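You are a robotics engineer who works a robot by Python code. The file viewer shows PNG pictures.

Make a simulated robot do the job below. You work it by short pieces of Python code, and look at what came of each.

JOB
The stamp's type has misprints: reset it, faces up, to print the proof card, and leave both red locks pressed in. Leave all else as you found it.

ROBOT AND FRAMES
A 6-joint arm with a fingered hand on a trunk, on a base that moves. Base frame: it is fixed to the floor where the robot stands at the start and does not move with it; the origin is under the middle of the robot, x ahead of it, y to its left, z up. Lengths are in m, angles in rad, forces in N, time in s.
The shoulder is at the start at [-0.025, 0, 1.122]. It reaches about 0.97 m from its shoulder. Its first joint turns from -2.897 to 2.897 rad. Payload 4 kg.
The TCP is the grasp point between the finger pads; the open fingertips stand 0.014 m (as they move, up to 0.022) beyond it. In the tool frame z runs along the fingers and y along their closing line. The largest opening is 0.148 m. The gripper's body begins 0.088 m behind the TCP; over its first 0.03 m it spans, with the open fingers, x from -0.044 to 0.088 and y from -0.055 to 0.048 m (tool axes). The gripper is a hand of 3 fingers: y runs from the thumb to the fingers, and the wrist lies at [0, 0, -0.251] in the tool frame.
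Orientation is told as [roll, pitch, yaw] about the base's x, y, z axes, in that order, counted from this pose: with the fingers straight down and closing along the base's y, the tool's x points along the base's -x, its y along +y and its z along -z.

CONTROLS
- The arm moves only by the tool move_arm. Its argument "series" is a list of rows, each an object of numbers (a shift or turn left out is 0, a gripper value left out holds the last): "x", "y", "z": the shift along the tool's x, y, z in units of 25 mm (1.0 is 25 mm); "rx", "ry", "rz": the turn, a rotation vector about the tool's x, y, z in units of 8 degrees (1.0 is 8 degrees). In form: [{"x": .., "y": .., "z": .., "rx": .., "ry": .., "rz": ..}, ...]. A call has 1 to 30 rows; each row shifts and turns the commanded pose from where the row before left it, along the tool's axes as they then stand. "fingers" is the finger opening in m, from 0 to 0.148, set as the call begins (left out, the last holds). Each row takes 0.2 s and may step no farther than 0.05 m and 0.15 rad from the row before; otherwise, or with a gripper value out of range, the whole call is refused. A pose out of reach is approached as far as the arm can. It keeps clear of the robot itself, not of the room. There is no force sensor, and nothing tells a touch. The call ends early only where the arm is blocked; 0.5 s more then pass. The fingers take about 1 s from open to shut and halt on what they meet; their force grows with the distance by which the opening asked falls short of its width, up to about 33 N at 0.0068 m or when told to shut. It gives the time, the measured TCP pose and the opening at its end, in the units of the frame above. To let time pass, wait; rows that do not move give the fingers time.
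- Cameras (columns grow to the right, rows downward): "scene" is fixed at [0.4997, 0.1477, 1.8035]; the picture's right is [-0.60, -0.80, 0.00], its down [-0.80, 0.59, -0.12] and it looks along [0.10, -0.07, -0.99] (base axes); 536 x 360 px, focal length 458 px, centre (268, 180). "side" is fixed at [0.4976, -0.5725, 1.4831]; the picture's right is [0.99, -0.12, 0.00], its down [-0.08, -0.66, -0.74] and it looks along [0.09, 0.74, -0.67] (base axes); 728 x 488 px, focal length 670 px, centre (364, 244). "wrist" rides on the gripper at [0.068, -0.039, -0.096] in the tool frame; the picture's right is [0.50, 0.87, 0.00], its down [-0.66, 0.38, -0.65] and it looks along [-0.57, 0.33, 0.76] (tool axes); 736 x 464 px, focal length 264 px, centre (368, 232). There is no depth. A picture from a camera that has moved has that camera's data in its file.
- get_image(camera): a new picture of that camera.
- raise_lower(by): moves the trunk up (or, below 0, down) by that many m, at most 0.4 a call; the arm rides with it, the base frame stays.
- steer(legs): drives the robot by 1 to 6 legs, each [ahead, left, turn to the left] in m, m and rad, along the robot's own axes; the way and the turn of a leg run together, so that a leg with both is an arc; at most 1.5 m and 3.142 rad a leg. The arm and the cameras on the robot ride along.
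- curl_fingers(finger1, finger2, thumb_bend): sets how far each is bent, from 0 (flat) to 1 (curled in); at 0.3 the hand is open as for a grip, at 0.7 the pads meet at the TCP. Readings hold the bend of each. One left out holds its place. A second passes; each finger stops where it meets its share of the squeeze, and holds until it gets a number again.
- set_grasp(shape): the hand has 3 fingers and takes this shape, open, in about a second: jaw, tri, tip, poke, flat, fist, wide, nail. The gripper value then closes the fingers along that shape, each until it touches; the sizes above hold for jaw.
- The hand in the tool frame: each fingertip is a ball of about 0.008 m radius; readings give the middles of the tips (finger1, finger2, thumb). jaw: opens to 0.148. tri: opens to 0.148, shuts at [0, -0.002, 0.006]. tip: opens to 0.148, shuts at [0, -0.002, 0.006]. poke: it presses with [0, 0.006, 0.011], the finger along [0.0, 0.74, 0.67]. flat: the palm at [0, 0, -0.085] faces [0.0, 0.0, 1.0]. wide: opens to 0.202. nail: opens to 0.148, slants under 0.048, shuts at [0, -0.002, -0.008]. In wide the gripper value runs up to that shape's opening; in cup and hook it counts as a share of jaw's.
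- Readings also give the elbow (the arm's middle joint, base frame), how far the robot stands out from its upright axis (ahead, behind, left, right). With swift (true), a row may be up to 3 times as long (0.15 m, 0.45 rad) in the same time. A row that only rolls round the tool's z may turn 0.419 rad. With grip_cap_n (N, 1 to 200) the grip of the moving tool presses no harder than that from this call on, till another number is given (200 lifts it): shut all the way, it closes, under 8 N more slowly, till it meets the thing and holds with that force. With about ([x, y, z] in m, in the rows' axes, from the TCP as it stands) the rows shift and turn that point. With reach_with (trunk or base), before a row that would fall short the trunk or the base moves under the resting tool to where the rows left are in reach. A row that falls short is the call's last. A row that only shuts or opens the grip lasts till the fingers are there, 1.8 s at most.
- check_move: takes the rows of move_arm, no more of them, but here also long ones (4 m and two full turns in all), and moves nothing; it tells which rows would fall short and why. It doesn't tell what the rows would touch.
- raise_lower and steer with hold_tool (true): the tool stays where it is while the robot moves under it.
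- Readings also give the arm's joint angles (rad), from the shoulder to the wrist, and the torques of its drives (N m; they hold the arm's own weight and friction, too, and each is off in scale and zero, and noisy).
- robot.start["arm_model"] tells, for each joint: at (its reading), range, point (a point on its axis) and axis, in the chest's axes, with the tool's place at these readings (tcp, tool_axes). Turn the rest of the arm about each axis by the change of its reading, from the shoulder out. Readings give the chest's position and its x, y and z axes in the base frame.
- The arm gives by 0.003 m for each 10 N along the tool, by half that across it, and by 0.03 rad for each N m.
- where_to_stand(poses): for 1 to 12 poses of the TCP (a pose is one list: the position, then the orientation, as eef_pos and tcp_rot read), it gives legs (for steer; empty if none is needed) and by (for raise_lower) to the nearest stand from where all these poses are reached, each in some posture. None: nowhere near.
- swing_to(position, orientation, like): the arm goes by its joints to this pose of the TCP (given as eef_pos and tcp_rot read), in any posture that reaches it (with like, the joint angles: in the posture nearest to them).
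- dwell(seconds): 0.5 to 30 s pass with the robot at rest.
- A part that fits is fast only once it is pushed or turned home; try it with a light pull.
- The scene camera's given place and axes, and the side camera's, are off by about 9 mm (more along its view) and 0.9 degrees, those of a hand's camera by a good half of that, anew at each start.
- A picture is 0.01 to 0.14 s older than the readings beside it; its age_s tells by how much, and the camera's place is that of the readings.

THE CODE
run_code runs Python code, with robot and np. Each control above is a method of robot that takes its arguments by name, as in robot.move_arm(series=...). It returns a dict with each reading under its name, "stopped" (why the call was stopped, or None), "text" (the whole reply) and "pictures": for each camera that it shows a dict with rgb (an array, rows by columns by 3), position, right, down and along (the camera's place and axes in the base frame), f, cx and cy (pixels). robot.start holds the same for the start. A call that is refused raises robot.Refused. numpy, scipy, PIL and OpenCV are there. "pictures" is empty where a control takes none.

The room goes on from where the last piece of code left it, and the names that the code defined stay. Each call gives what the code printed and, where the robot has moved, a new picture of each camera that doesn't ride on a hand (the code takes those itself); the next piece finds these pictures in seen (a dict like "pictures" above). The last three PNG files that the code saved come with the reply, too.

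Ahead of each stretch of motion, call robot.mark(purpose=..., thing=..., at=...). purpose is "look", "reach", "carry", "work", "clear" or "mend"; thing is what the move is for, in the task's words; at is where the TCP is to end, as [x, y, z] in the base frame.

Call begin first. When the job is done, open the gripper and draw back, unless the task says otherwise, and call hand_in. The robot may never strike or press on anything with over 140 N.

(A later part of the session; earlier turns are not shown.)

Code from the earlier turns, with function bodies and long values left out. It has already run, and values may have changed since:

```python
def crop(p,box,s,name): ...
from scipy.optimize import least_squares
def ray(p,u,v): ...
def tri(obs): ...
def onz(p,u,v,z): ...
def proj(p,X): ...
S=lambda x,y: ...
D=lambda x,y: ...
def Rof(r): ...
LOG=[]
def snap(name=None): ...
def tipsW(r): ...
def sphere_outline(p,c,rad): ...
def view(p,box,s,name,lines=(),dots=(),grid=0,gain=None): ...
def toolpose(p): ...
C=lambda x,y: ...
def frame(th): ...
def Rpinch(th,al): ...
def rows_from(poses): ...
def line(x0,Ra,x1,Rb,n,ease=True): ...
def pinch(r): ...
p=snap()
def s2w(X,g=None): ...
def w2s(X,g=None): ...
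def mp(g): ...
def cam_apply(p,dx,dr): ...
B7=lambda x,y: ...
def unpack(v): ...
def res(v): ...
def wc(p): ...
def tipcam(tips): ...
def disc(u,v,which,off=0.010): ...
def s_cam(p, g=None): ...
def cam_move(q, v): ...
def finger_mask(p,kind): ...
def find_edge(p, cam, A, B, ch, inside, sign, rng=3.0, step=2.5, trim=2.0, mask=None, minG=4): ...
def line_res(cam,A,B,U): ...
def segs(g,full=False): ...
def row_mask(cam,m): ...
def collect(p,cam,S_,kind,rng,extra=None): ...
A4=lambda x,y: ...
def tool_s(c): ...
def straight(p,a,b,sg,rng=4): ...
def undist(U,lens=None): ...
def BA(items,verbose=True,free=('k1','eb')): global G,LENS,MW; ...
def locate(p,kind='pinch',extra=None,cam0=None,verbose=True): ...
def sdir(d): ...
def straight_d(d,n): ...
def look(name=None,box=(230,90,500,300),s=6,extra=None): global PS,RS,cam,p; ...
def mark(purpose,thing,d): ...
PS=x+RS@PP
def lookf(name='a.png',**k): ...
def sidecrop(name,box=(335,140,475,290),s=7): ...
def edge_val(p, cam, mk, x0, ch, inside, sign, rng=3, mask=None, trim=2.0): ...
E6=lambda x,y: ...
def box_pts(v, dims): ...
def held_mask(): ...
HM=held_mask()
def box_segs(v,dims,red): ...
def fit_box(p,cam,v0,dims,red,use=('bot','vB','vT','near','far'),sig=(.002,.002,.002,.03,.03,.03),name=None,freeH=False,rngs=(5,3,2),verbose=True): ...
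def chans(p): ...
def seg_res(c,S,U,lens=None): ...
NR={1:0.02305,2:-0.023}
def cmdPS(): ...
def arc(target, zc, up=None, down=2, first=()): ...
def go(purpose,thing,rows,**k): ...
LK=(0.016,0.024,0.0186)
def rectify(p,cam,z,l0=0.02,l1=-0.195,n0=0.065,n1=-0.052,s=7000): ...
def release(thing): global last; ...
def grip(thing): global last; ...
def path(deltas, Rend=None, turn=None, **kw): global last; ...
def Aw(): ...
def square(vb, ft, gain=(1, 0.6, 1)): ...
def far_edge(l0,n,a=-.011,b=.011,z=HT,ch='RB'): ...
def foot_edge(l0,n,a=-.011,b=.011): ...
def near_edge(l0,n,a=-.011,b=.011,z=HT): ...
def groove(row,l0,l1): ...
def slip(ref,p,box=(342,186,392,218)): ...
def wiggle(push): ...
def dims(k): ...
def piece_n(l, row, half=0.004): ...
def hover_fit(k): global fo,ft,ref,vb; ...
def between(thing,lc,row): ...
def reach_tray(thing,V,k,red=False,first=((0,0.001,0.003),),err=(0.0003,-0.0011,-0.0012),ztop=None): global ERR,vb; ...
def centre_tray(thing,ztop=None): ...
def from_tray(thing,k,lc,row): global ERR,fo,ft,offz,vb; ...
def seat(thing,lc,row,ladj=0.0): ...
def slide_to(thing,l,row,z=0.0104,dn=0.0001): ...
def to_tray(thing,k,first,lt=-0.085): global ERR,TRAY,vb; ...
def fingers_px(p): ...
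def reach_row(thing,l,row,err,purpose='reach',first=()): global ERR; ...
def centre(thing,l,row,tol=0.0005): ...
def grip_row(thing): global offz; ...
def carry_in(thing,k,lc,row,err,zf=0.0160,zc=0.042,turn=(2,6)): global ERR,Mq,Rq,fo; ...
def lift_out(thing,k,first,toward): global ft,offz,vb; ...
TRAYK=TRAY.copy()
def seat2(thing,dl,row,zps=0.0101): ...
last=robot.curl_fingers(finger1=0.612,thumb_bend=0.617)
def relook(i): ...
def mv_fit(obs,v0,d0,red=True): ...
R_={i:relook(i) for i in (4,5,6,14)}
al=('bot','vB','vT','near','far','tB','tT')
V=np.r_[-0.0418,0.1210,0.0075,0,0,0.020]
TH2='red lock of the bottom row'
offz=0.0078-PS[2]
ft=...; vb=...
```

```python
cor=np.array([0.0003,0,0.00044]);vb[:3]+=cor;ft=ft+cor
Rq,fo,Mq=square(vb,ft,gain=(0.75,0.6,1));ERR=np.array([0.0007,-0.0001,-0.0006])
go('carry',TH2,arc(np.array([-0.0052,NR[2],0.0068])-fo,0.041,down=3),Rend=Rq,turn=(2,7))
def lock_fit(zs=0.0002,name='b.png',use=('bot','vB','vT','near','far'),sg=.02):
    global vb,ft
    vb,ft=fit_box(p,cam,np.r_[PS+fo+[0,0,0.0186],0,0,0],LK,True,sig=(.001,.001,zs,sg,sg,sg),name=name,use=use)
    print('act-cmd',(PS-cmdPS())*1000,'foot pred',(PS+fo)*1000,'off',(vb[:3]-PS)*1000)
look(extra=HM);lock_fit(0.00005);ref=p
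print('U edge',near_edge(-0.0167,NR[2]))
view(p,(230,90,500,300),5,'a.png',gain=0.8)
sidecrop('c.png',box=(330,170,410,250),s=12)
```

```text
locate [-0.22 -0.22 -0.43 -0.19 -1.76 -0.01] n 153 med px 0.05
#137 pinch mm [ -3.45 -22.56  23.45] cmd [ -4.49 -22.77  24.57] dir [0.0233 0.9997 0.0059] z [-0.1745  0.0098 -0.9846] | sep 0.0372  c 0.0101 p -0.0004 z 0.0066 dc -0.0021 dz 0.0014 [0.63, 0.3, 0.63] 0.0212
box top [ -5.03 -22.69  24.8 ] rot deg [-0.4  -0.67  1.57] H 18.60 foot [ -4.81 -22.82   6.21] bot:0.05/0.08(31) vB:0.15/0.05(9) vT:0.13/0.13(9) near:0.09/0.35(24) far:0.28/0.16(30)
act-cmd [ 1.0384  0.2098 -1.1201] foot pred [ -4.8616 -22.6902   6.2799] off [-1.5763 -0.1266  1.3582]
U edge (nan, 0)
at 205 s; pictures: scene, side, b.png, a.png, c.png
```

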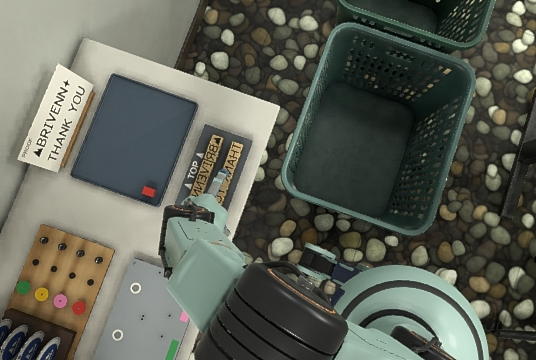

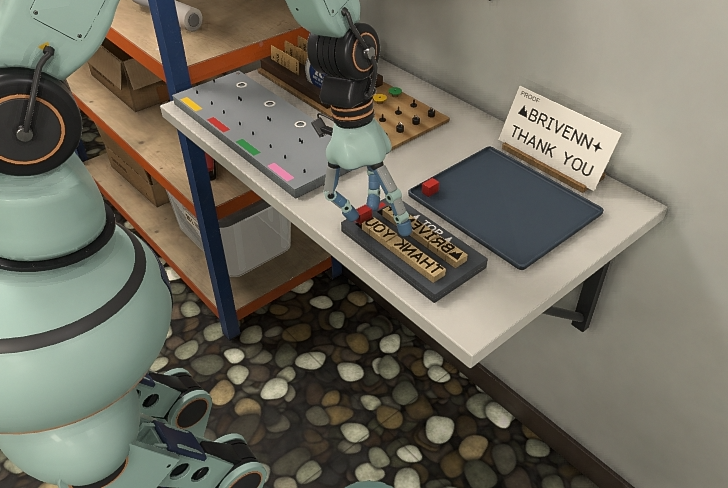

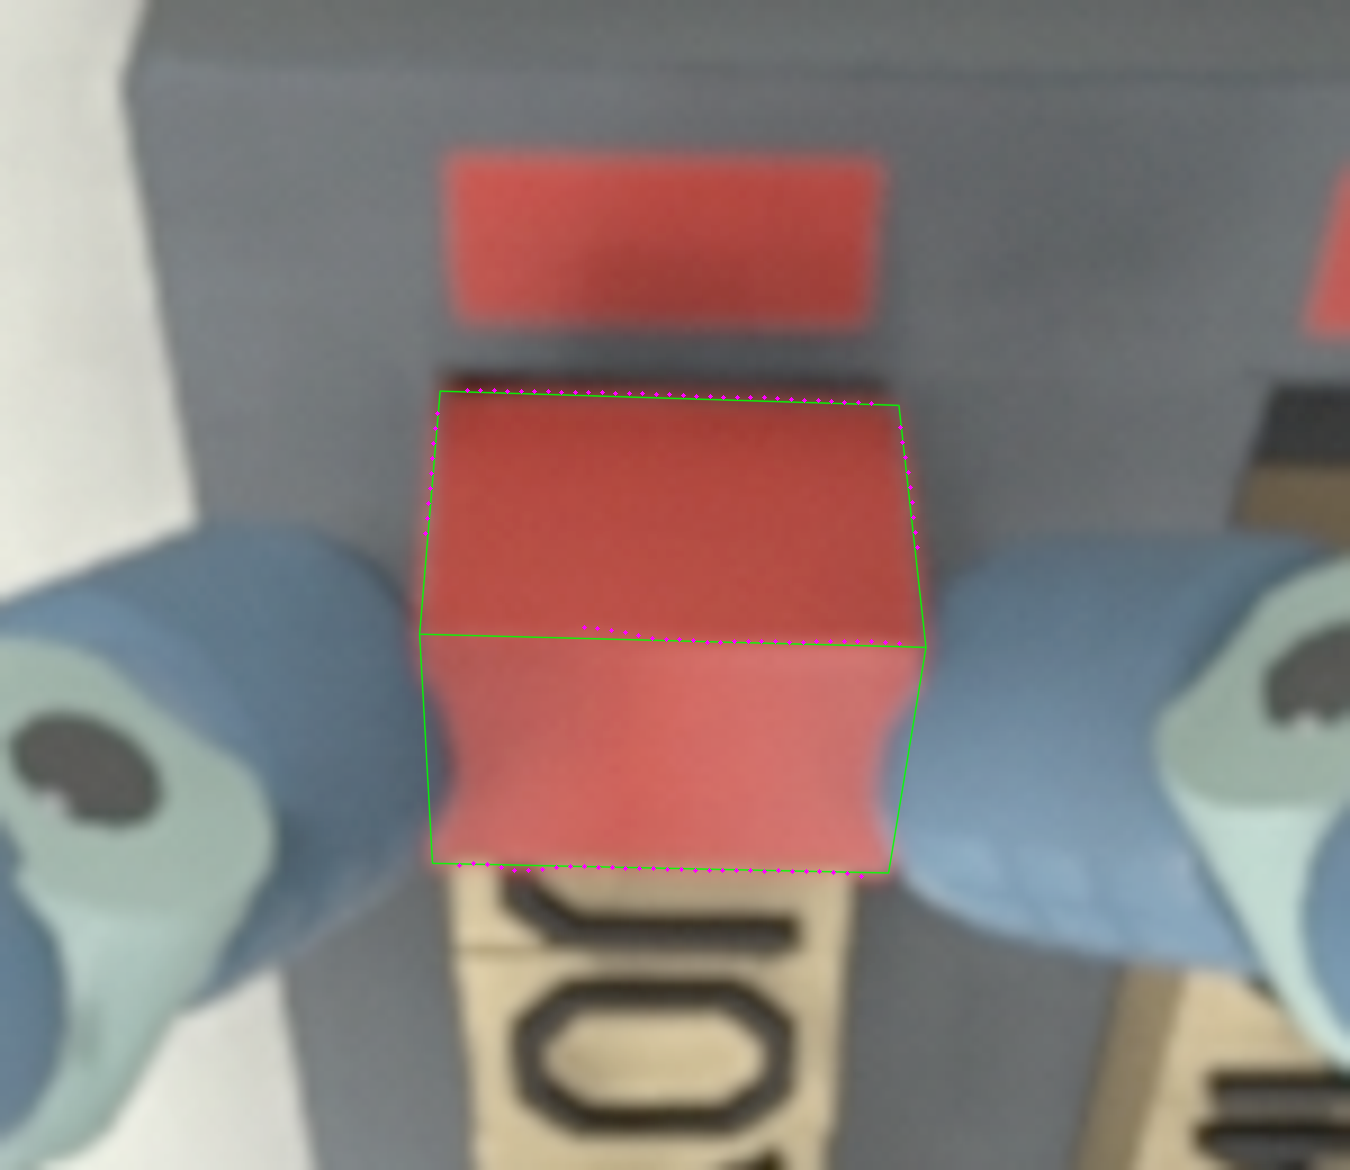

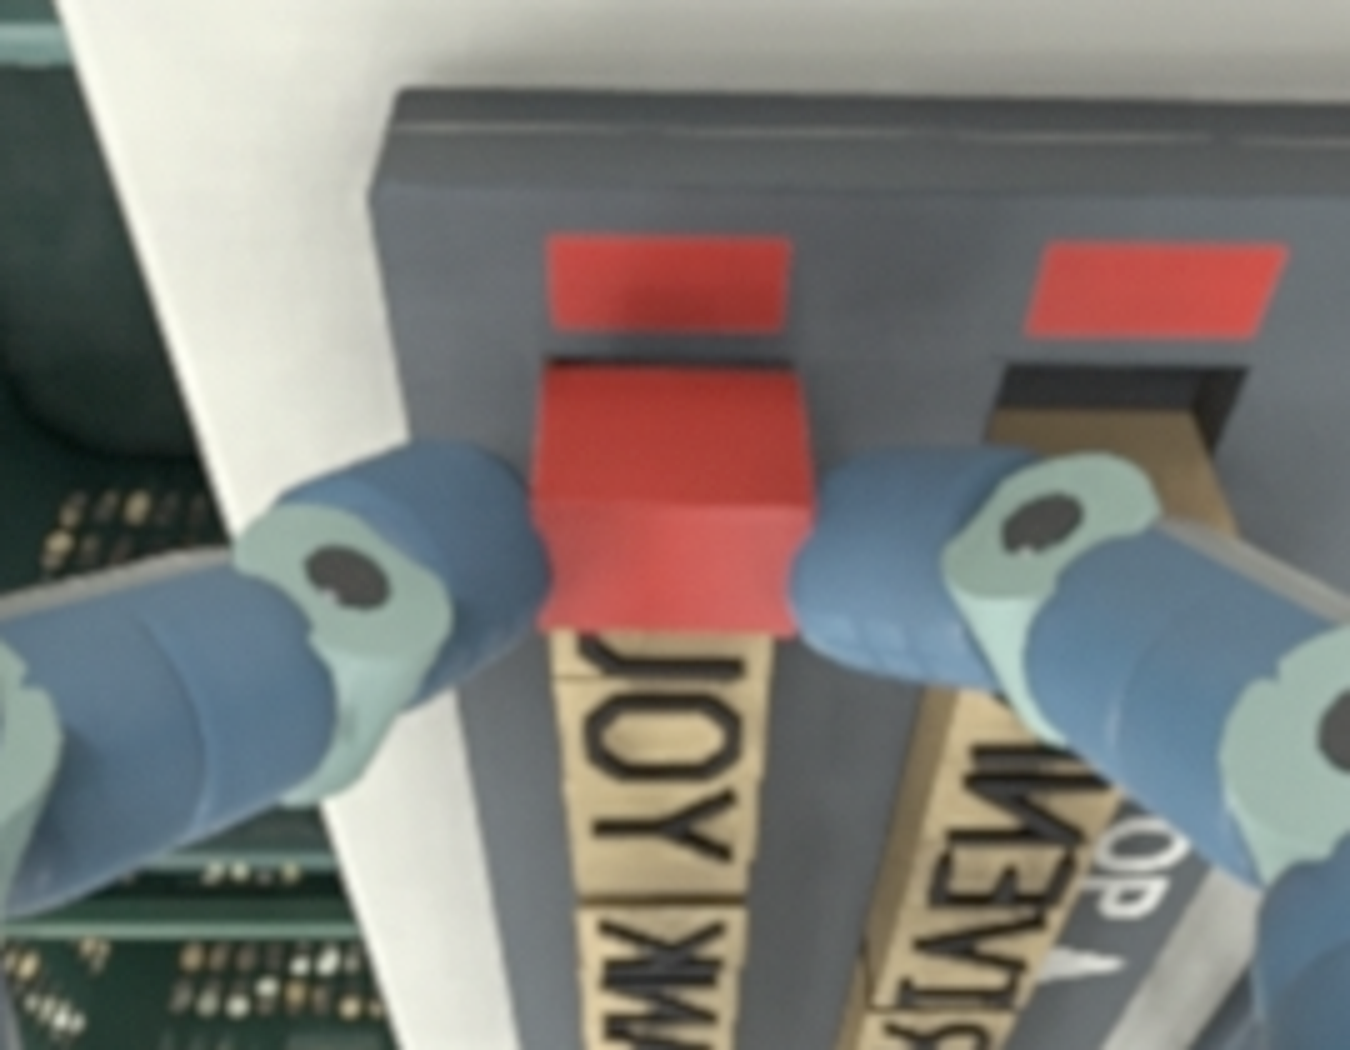

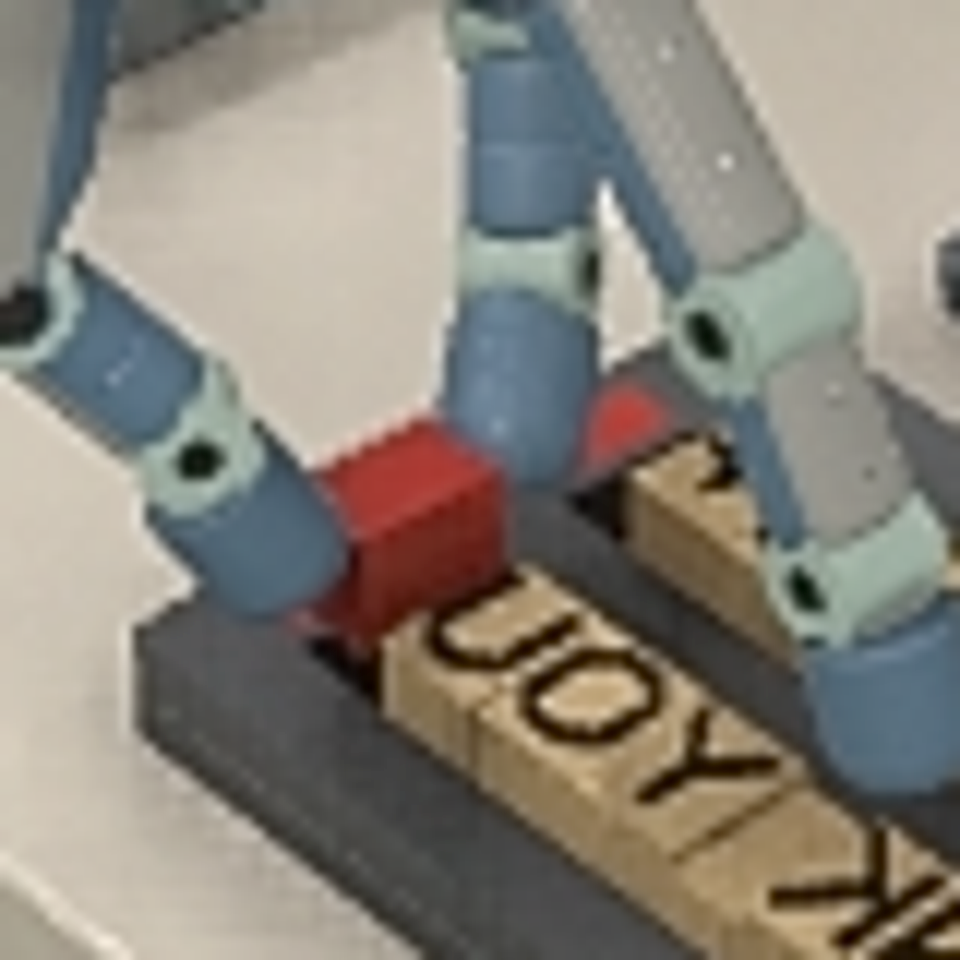

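```python
Rq,fo,Mq=square(vb,ft,gain=(0.5,0.5,0.9))
d=np.array([-0.0086,NR[2],0.0040])-(PS+fo);print(d*1000)
go('carry',TH2,[d*[0.55,1,0.25],d*[0.95,1,0.55],d],Rend=Rq,turn=(0,2))
look(extra=HM);slip(ref,p);lock_fit(0.00005)
view(p,(230,90,500,300),5,'a.png',gain=0.8)
```

```text
[-3.6852 -0.2786 -2.2131]
locate [ 0.89  0.4  -0.05  0.21 -1.12 -2.88] n 171 med px 0.06
#138 pinch mm [ -7.45 -22.71  21.81] cmd [ -8.18 -23.05  22.35] dir [0.05   0.9987 0.0082] z [-0.1822  0.0172 -0.9831] | sep 0.0372  c 0.0101 p -0.0004 z 0.0066 dc -0.0021 dz 0.0014 [0.63, 0.3, 0.63] 0.0212
slip px [-0.21 -0.62] deg 1.48 cc 0.938
box top [ -9.11 -22.77  23.12] rot deg [-0.71 -0.01  0.48] H 18.60 foot [ -9.1  -23.     4.53] bot:0.04/0.06(30) vB:0.09/0.11(9) vT:0.07/0.09(9) near:0.03/0.26(34) far:0.16/0.20(30)
act-cmd [ 0.7271  0.3423 -0.5404] foot pred [ -8.9113 -22.8675   4.5797] off [-1.6599 -0.0585  1.3119]
at 206 s; pictures: scene, side, b.png, a.png
```

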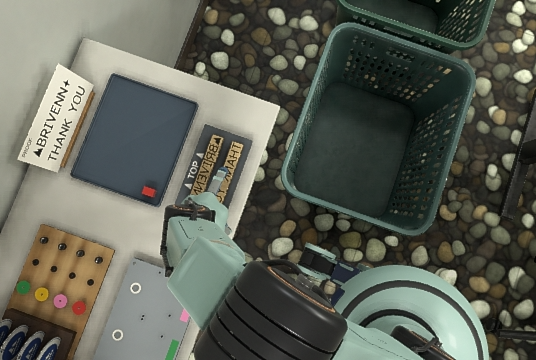

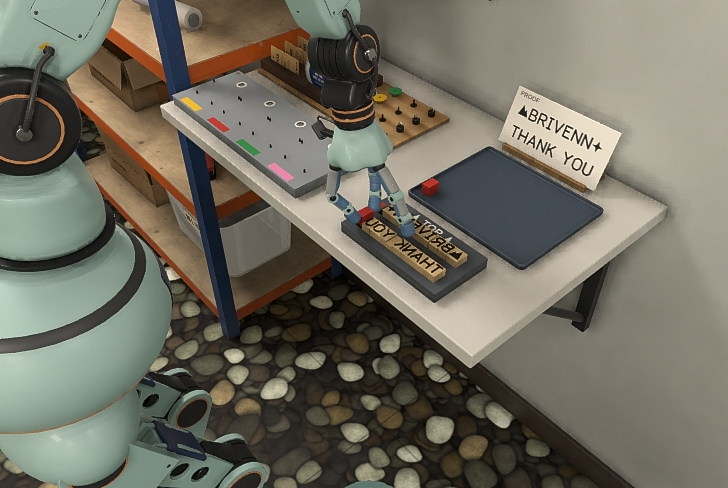

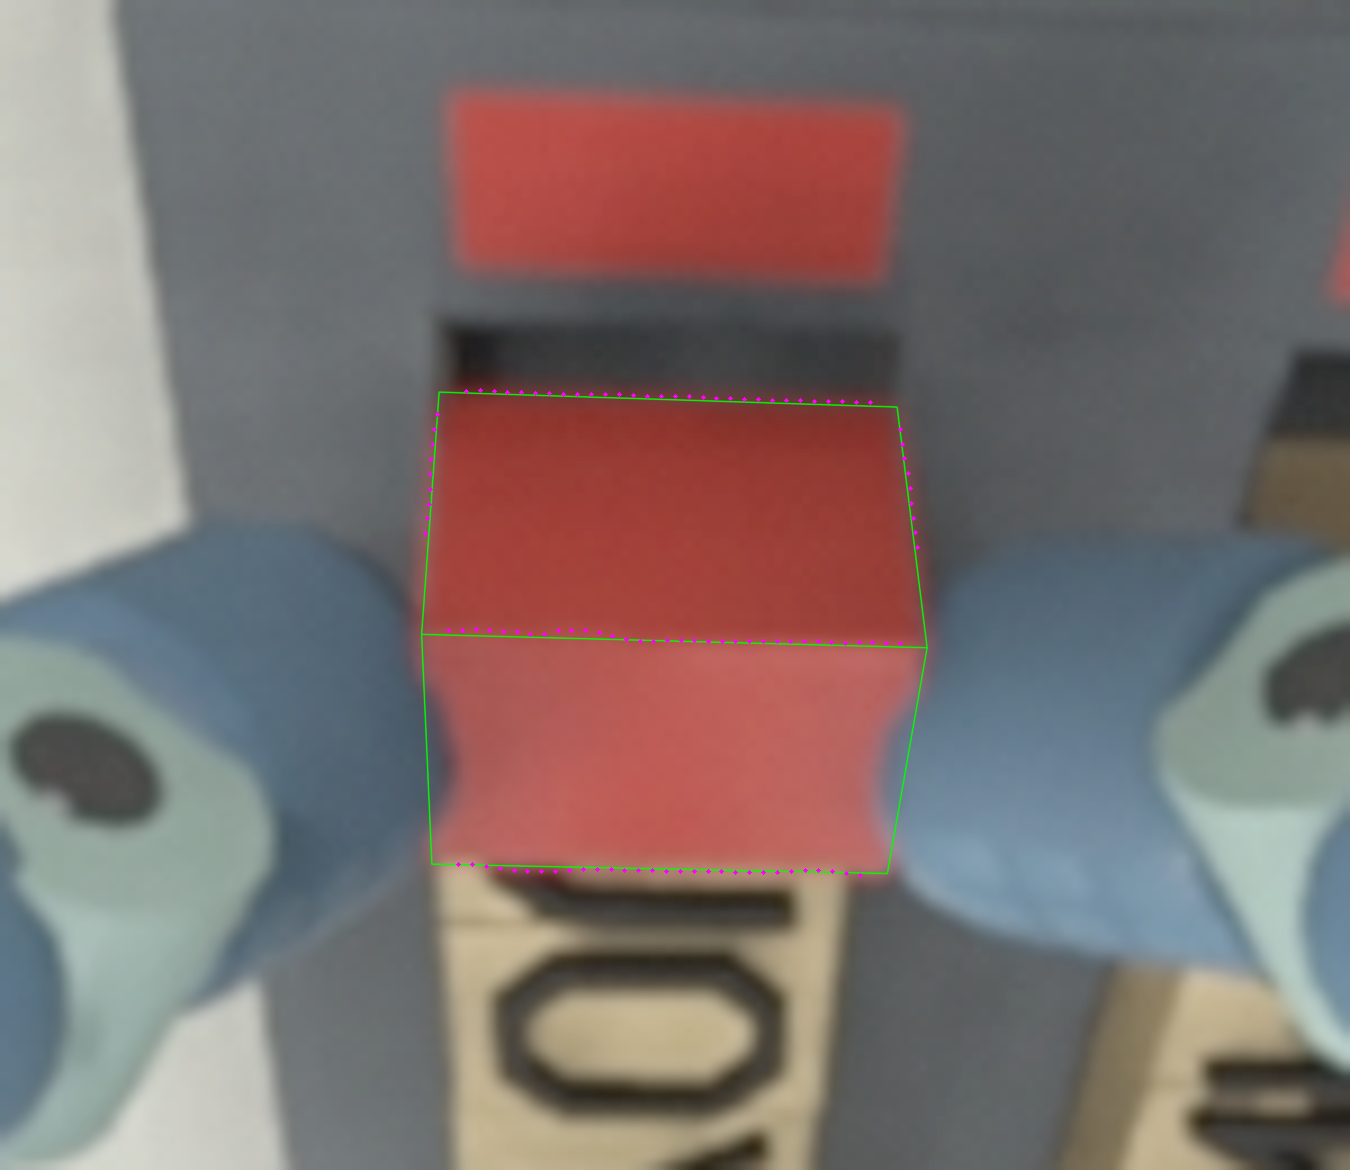

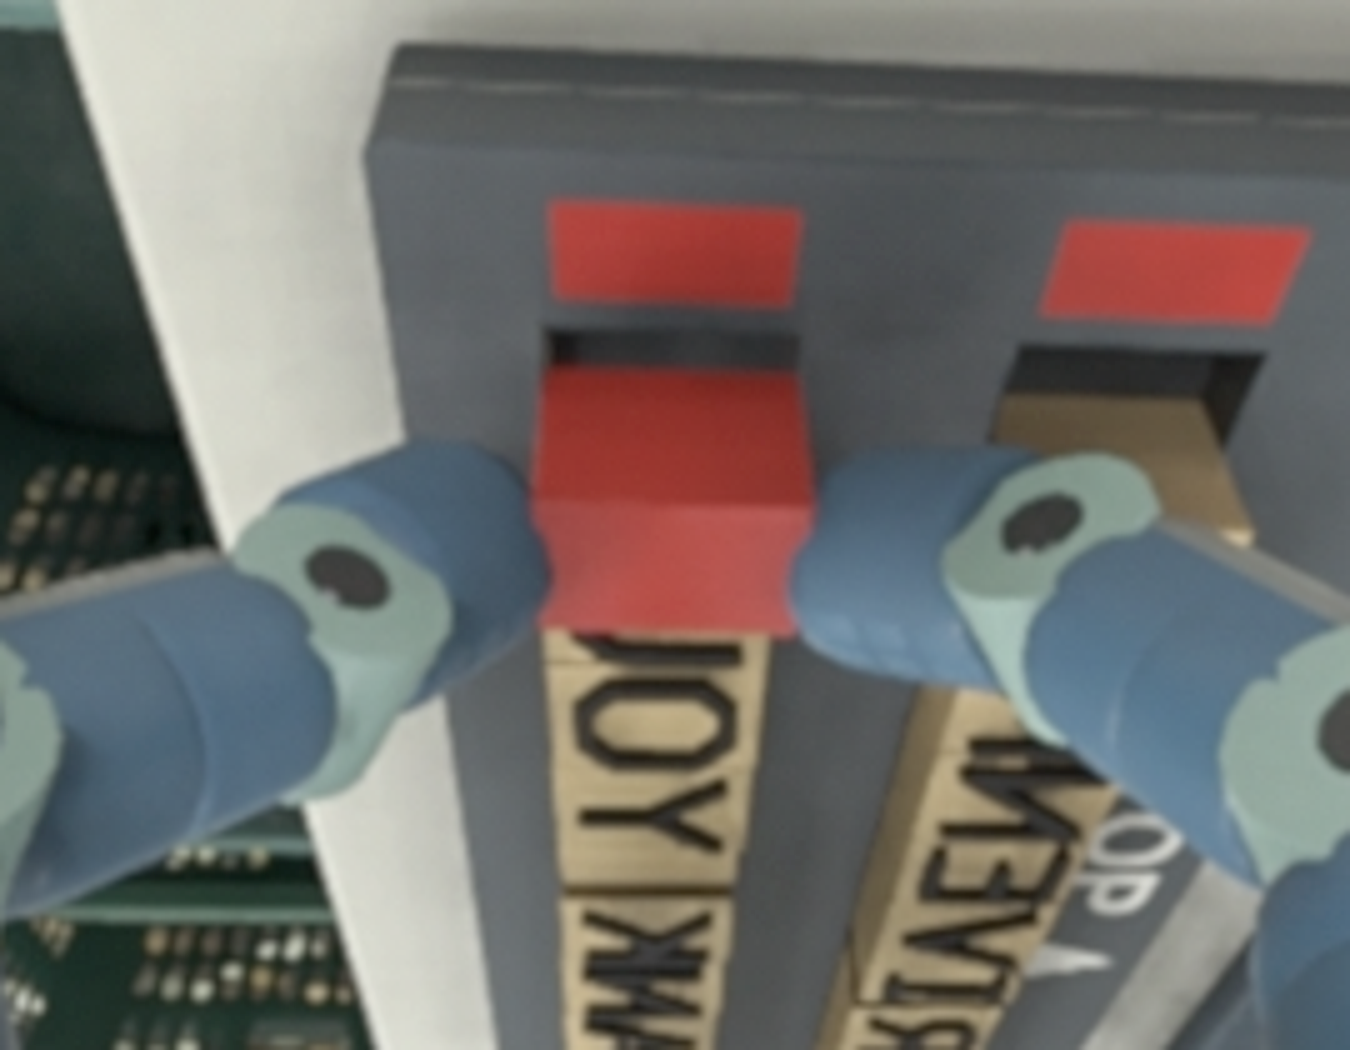

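```python
fo=ft-PS;ref=p
d=np.array([0.0006,0.0001,0.0102-PS[2]])
go('work',TH2,[d*[.5,1,0.2],d*[1,1,0.45],d*[1,1,0.7],d*[1,1,0.9],d])
look(extra=HM);print(fingers_px(p),last['fingertips'],last['joint torques'])
print('act-cmd',(PS-cmdPS())*1000,'top pred',(PS+fo+[0,0,0.0186])*1000)
vb,_=fit_box(p,cam,np.r_[PS+fo+[0,0,0.0186],0,0,0],LK,True,sig=(.002,.002,.002,.02,.02,.02),name='b.png',use=('vB','vT','near','far'))
view(p,(230,90,500,300),5,'a.png',gain=0.8)
sidecrop('c.png',box=(330,170,410,250),s=12)
```

```text
locate [-0.64  1.   -1.31  0.29 -1.85 -0.9 ] n 131 med px 0.06
#139 pinch mm [ -7.46 -23.43  10.16] cmd [ -7.58 -22.95  10.74] dir [0.05   0.9987 0.0088] z [-0.1823  0.0178 -0.9831] | sep 0.0363  c 0.0098 p -0.0008 z 0.0058 dc -0.0028 dz -0.0001 [0.64, 0.3, 0.63] 0.0212
[300.1 205.6 438.3 195. ] [[0.0159, 0.0108, 0.0058], [-0.0717, 0.0404, 0.0058], [0.0002, -0.022, 0.0059]] [1.09, -14.7, -0.39, -2.69, -0.01, -0.15, -0.02]
act-cmd [ 0.1202 -0.4812 -0.581 ] top pred [ -9.1101 -23.7216  11.4728]
box top [ -9.47 -23.44  11.56] rot deg [ 0.83 -2.84 -0.65] H 18.60 foot [ -8.54 -23.17  -7.01] vB:-0.03/0.61(8) vT:-0.04/0.16(8) near:0.01/0.24(34) far:0.02/0.12(30)
at 207 s; pictures: scene, side, b.png, a.png, c.png
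```

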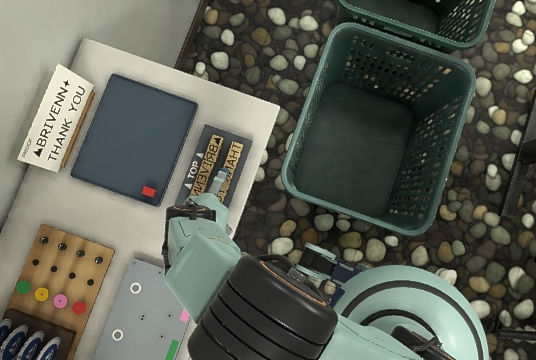

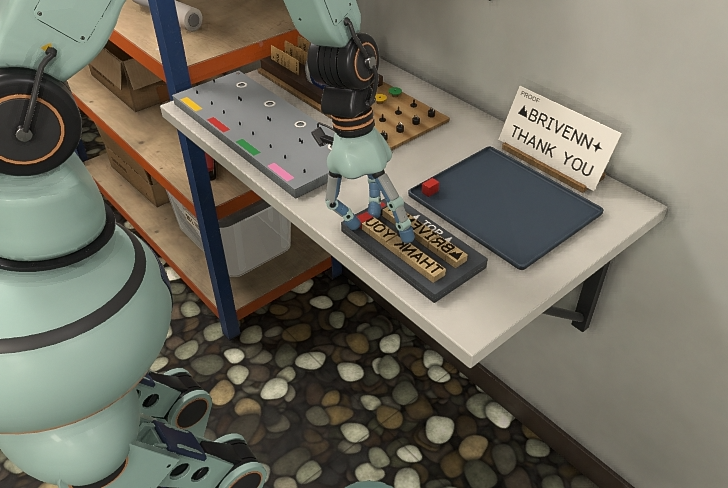

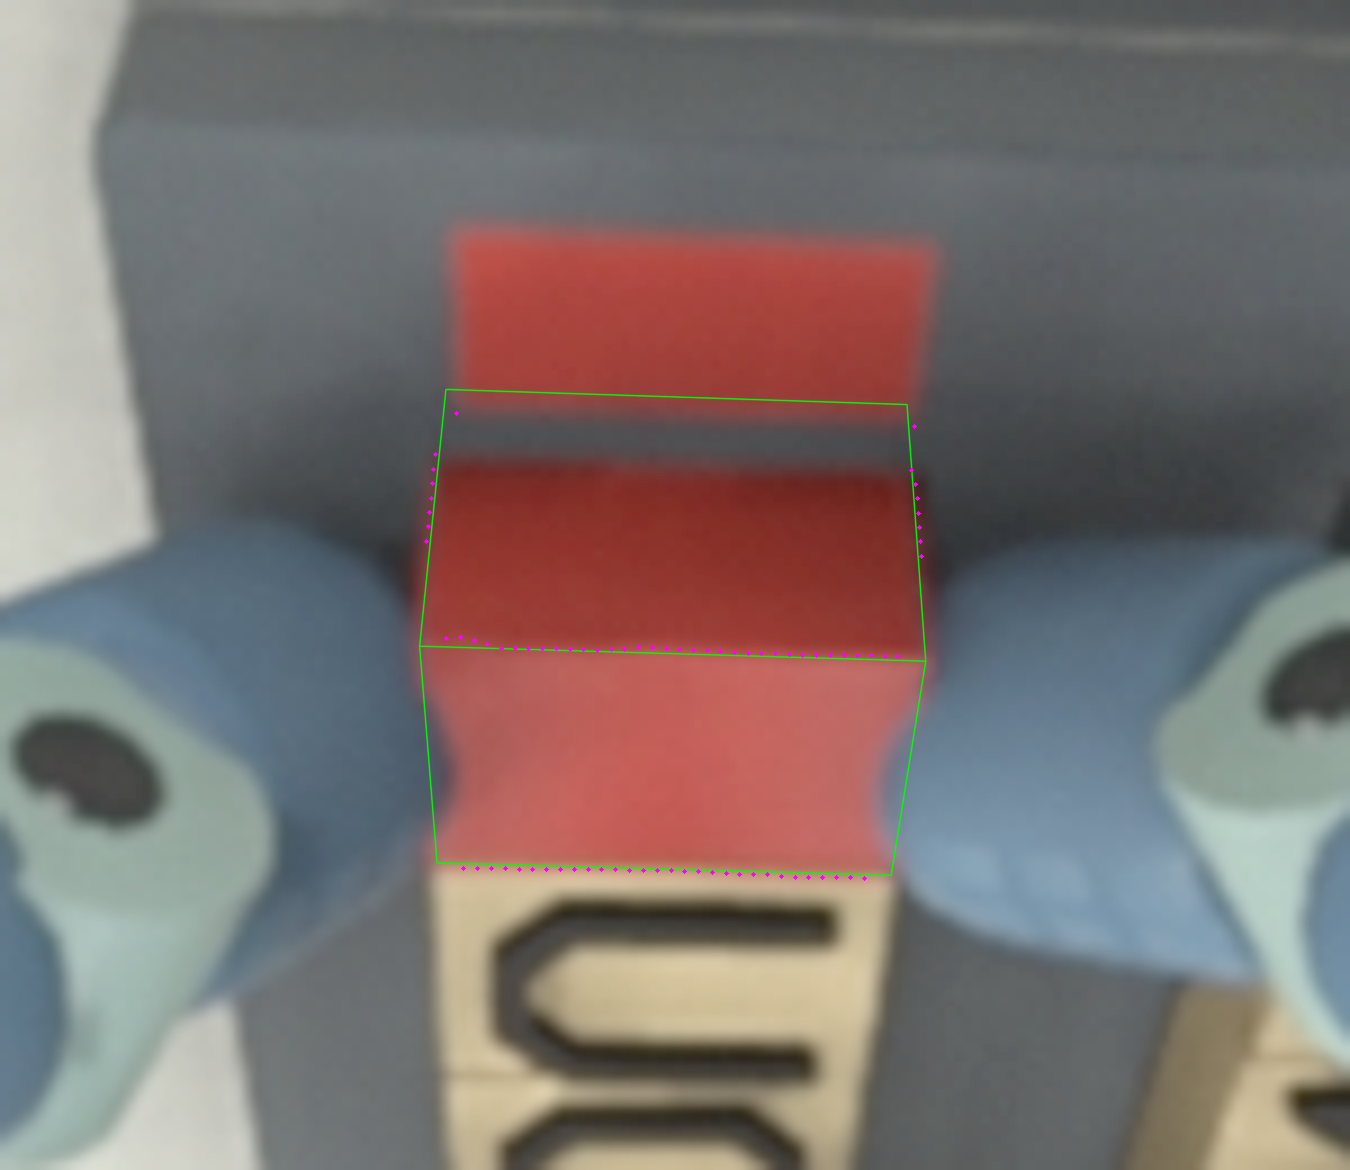

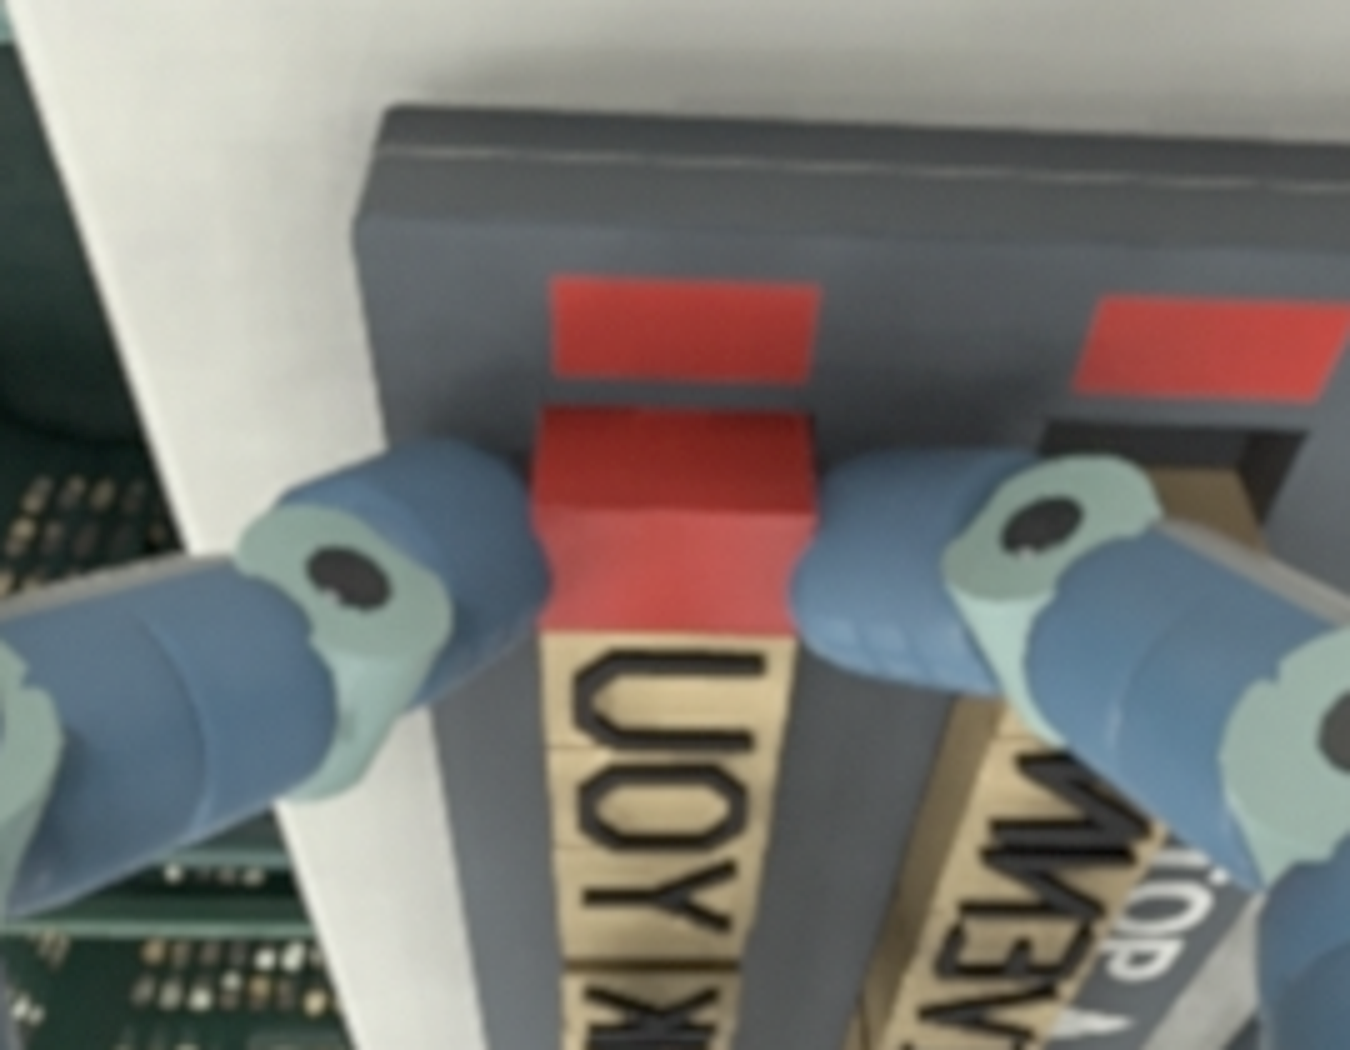

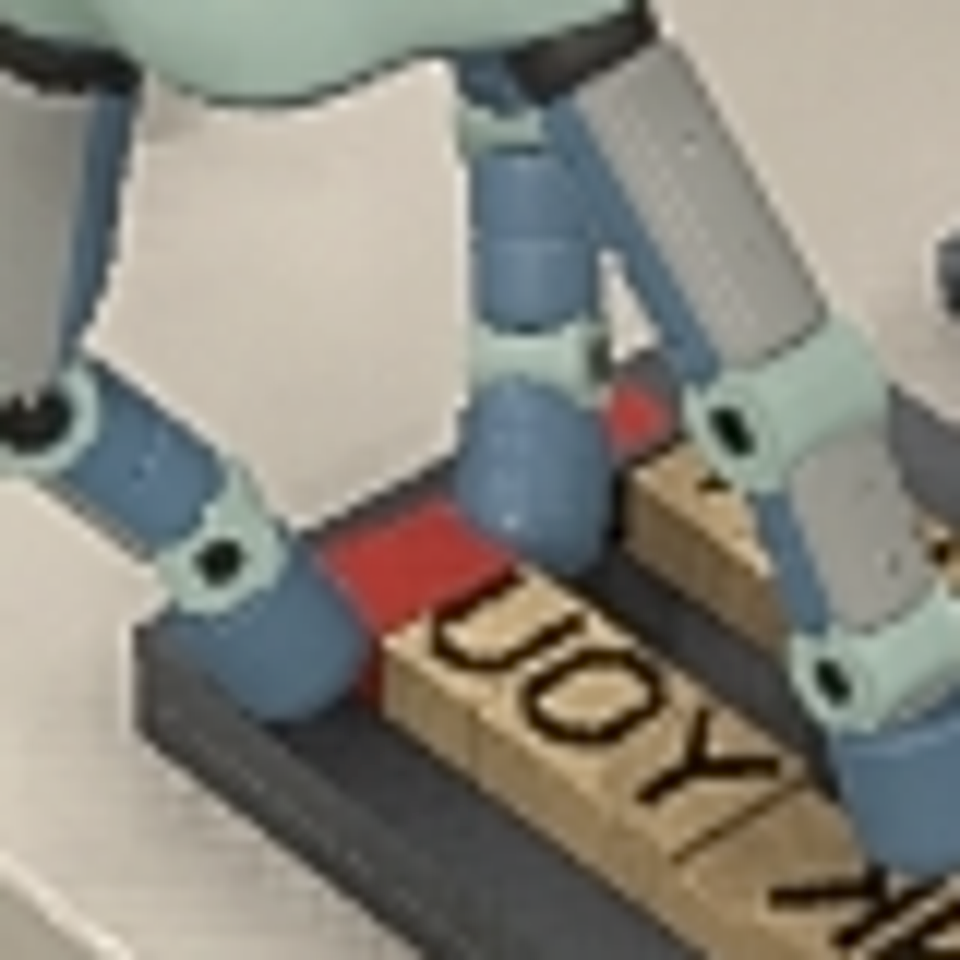

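```python
look(extra=HM)
print(PS)
```

```text
locate [-0.64  1.01 -1.31  0.25 -1.87 -0.87] n 131 med px 0.06
#140 pinch mm [ -7.45 -23.43  10.16] cmd [ -7.58 -22.95  10.74] dir [0.05   0.9987 0.0087] z [-0.1823  0.0177 -0.9831] | sep 0.0363  c 0.0098 p -0.0008 z 0.0058 dc -0.0028 dz -0.0001 [0.64, 0.3, 0.63] 0.0212
[-0.0075 -0.0234  0.0102]
at 207 s; pictures: none, as the robot has not moved
```

```python
from PIL import Image
Image.fromarray(p['rgb']).resize((1472,928),Image.LANCZOS).save('w.png')
sp=robot.get_image(camera='side')['pictures']['side']
Image.fromarray(sp['rgb']).resize((1456,976),Image.LANCZOS).save('s.png')
```

```text
at 207 s; pictures: w.png, s.png
```

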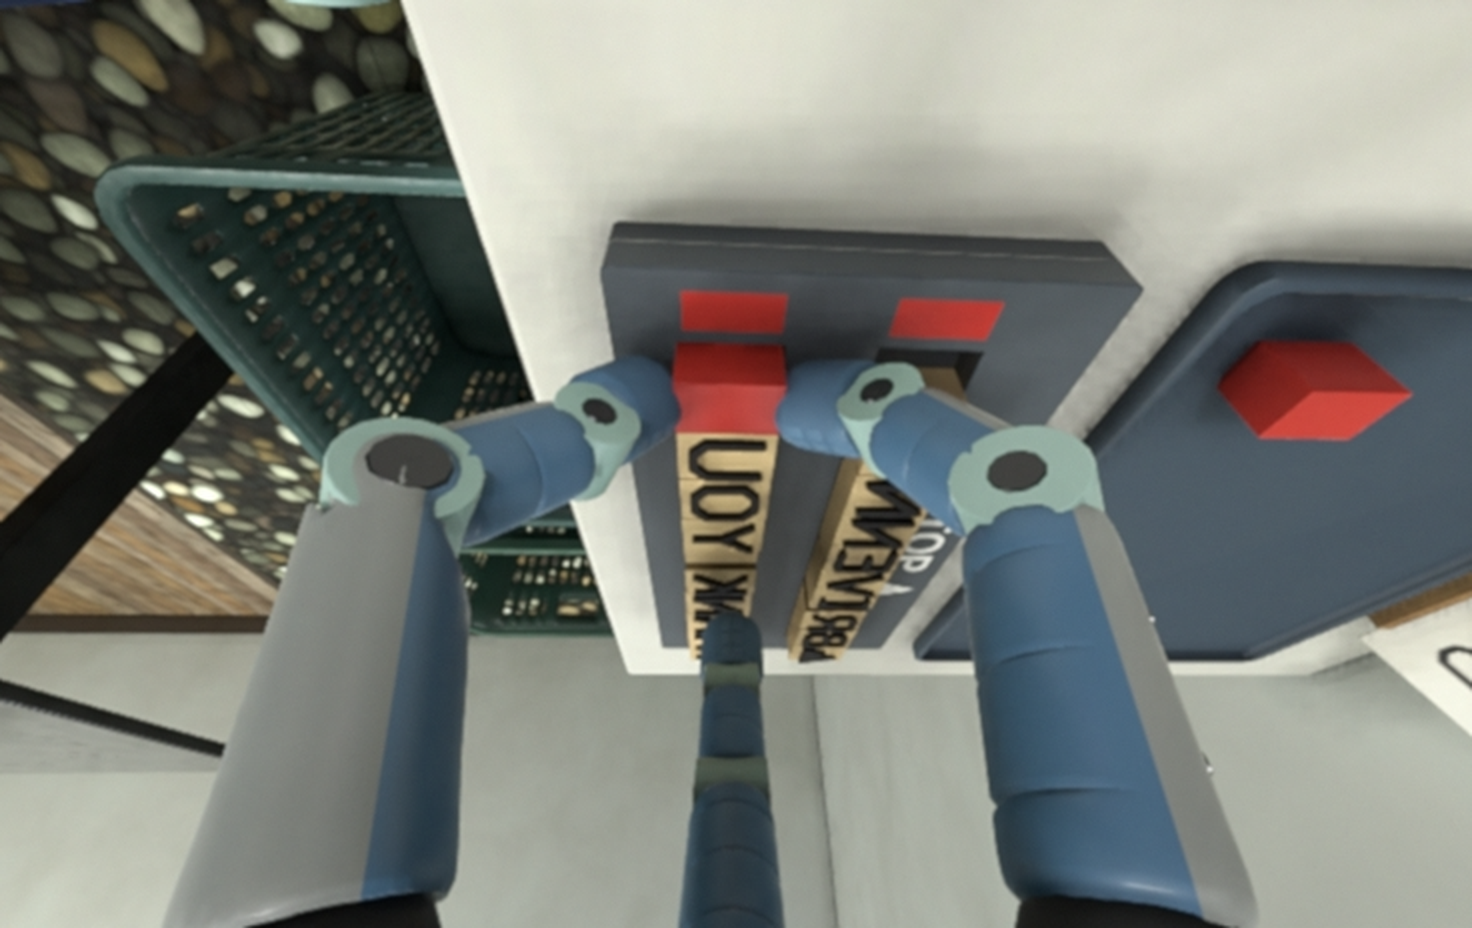

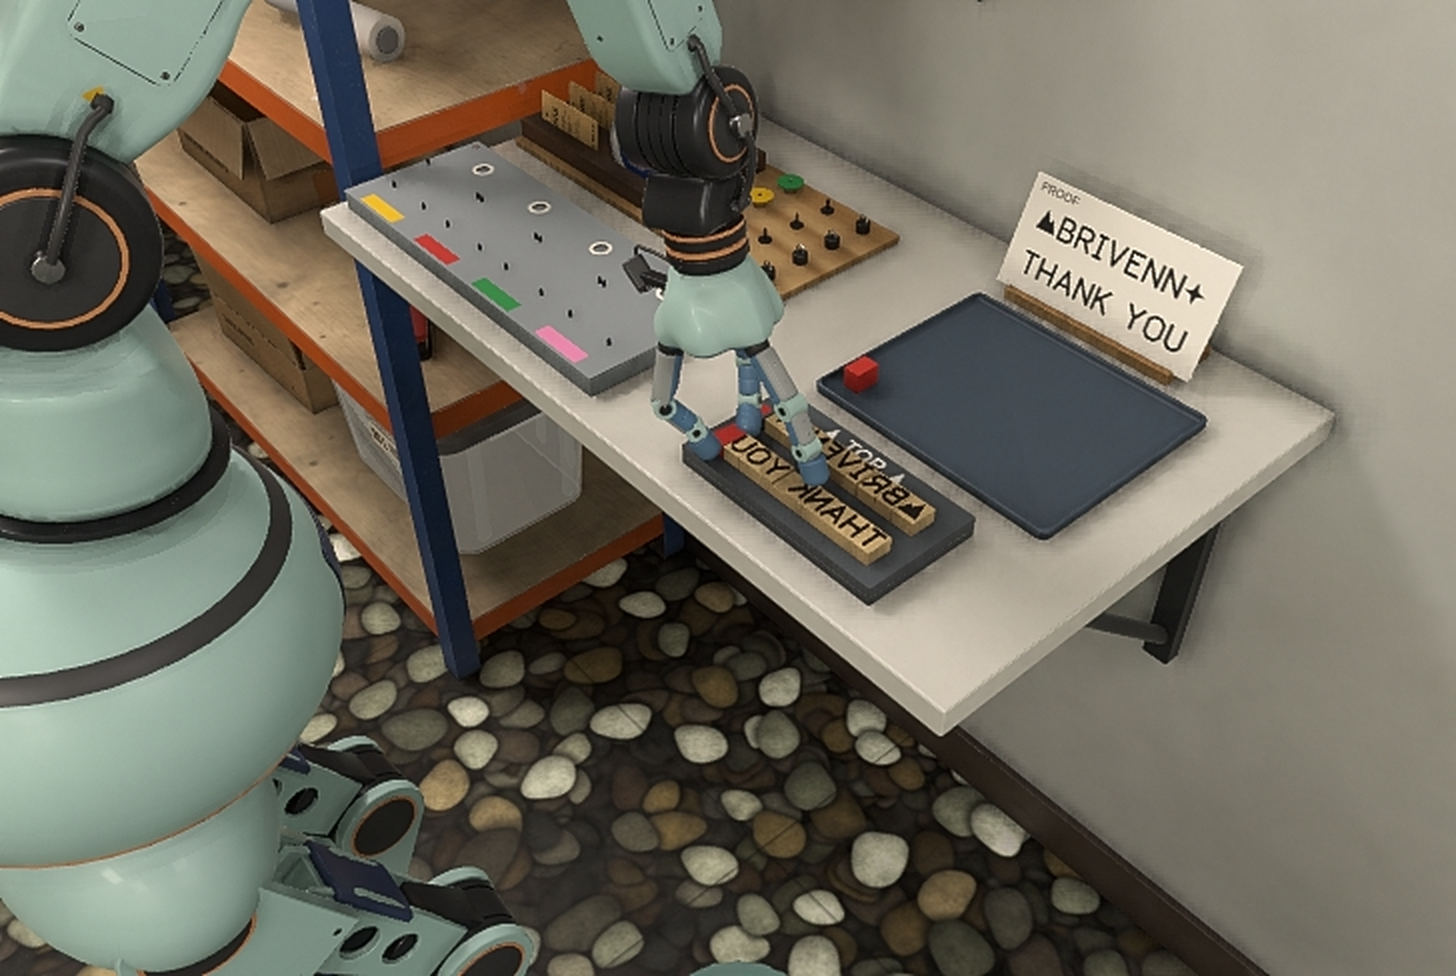

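```python
release(TH2)
look('a.png',extra=HM)
vb2,ft2=fit_box(p,cam,np.r_[-0.0085,-0.023,0.0115,0,0,0],LK,True,use=('vB','vT','near','far','tB','tT'),sig=(.002,.002,.002,.02,.02,.02),name='b.png')
```

```text
locate [-0.07 -0.68  0.42  0.73 -0.47 -1.66] n 133 med px 0.05
#141 pinch mm [ -7.64 -23.42   9.6 ] cmd [ -7.58 -22.95  10.74] dir [0.0501 0.9987 0.0091] z [-0.1824  0.0181 -0.9831] | sep 0.0455  c 0.0133 p 0.0004 z 0.0057 dc 0.0010 dz 0.0009 [0.6, 0.3, 0.6] 0.0311
box top [ -8.91 -23.34  11.8 ] rot deg [ 0.72 -1.62 -0.66] H 18.60 foot [ -8.39 -23.11  -6.79] vB:0.23/0.49(8) vT:0.36/0.26(8) near:0.03/0.14(34) far:0.05/0.07(30) tB:-0.41/0.10(13) tT:-0.33/0.05(13)
at 208 s; pictures: scene, side, a.png, b.png
```

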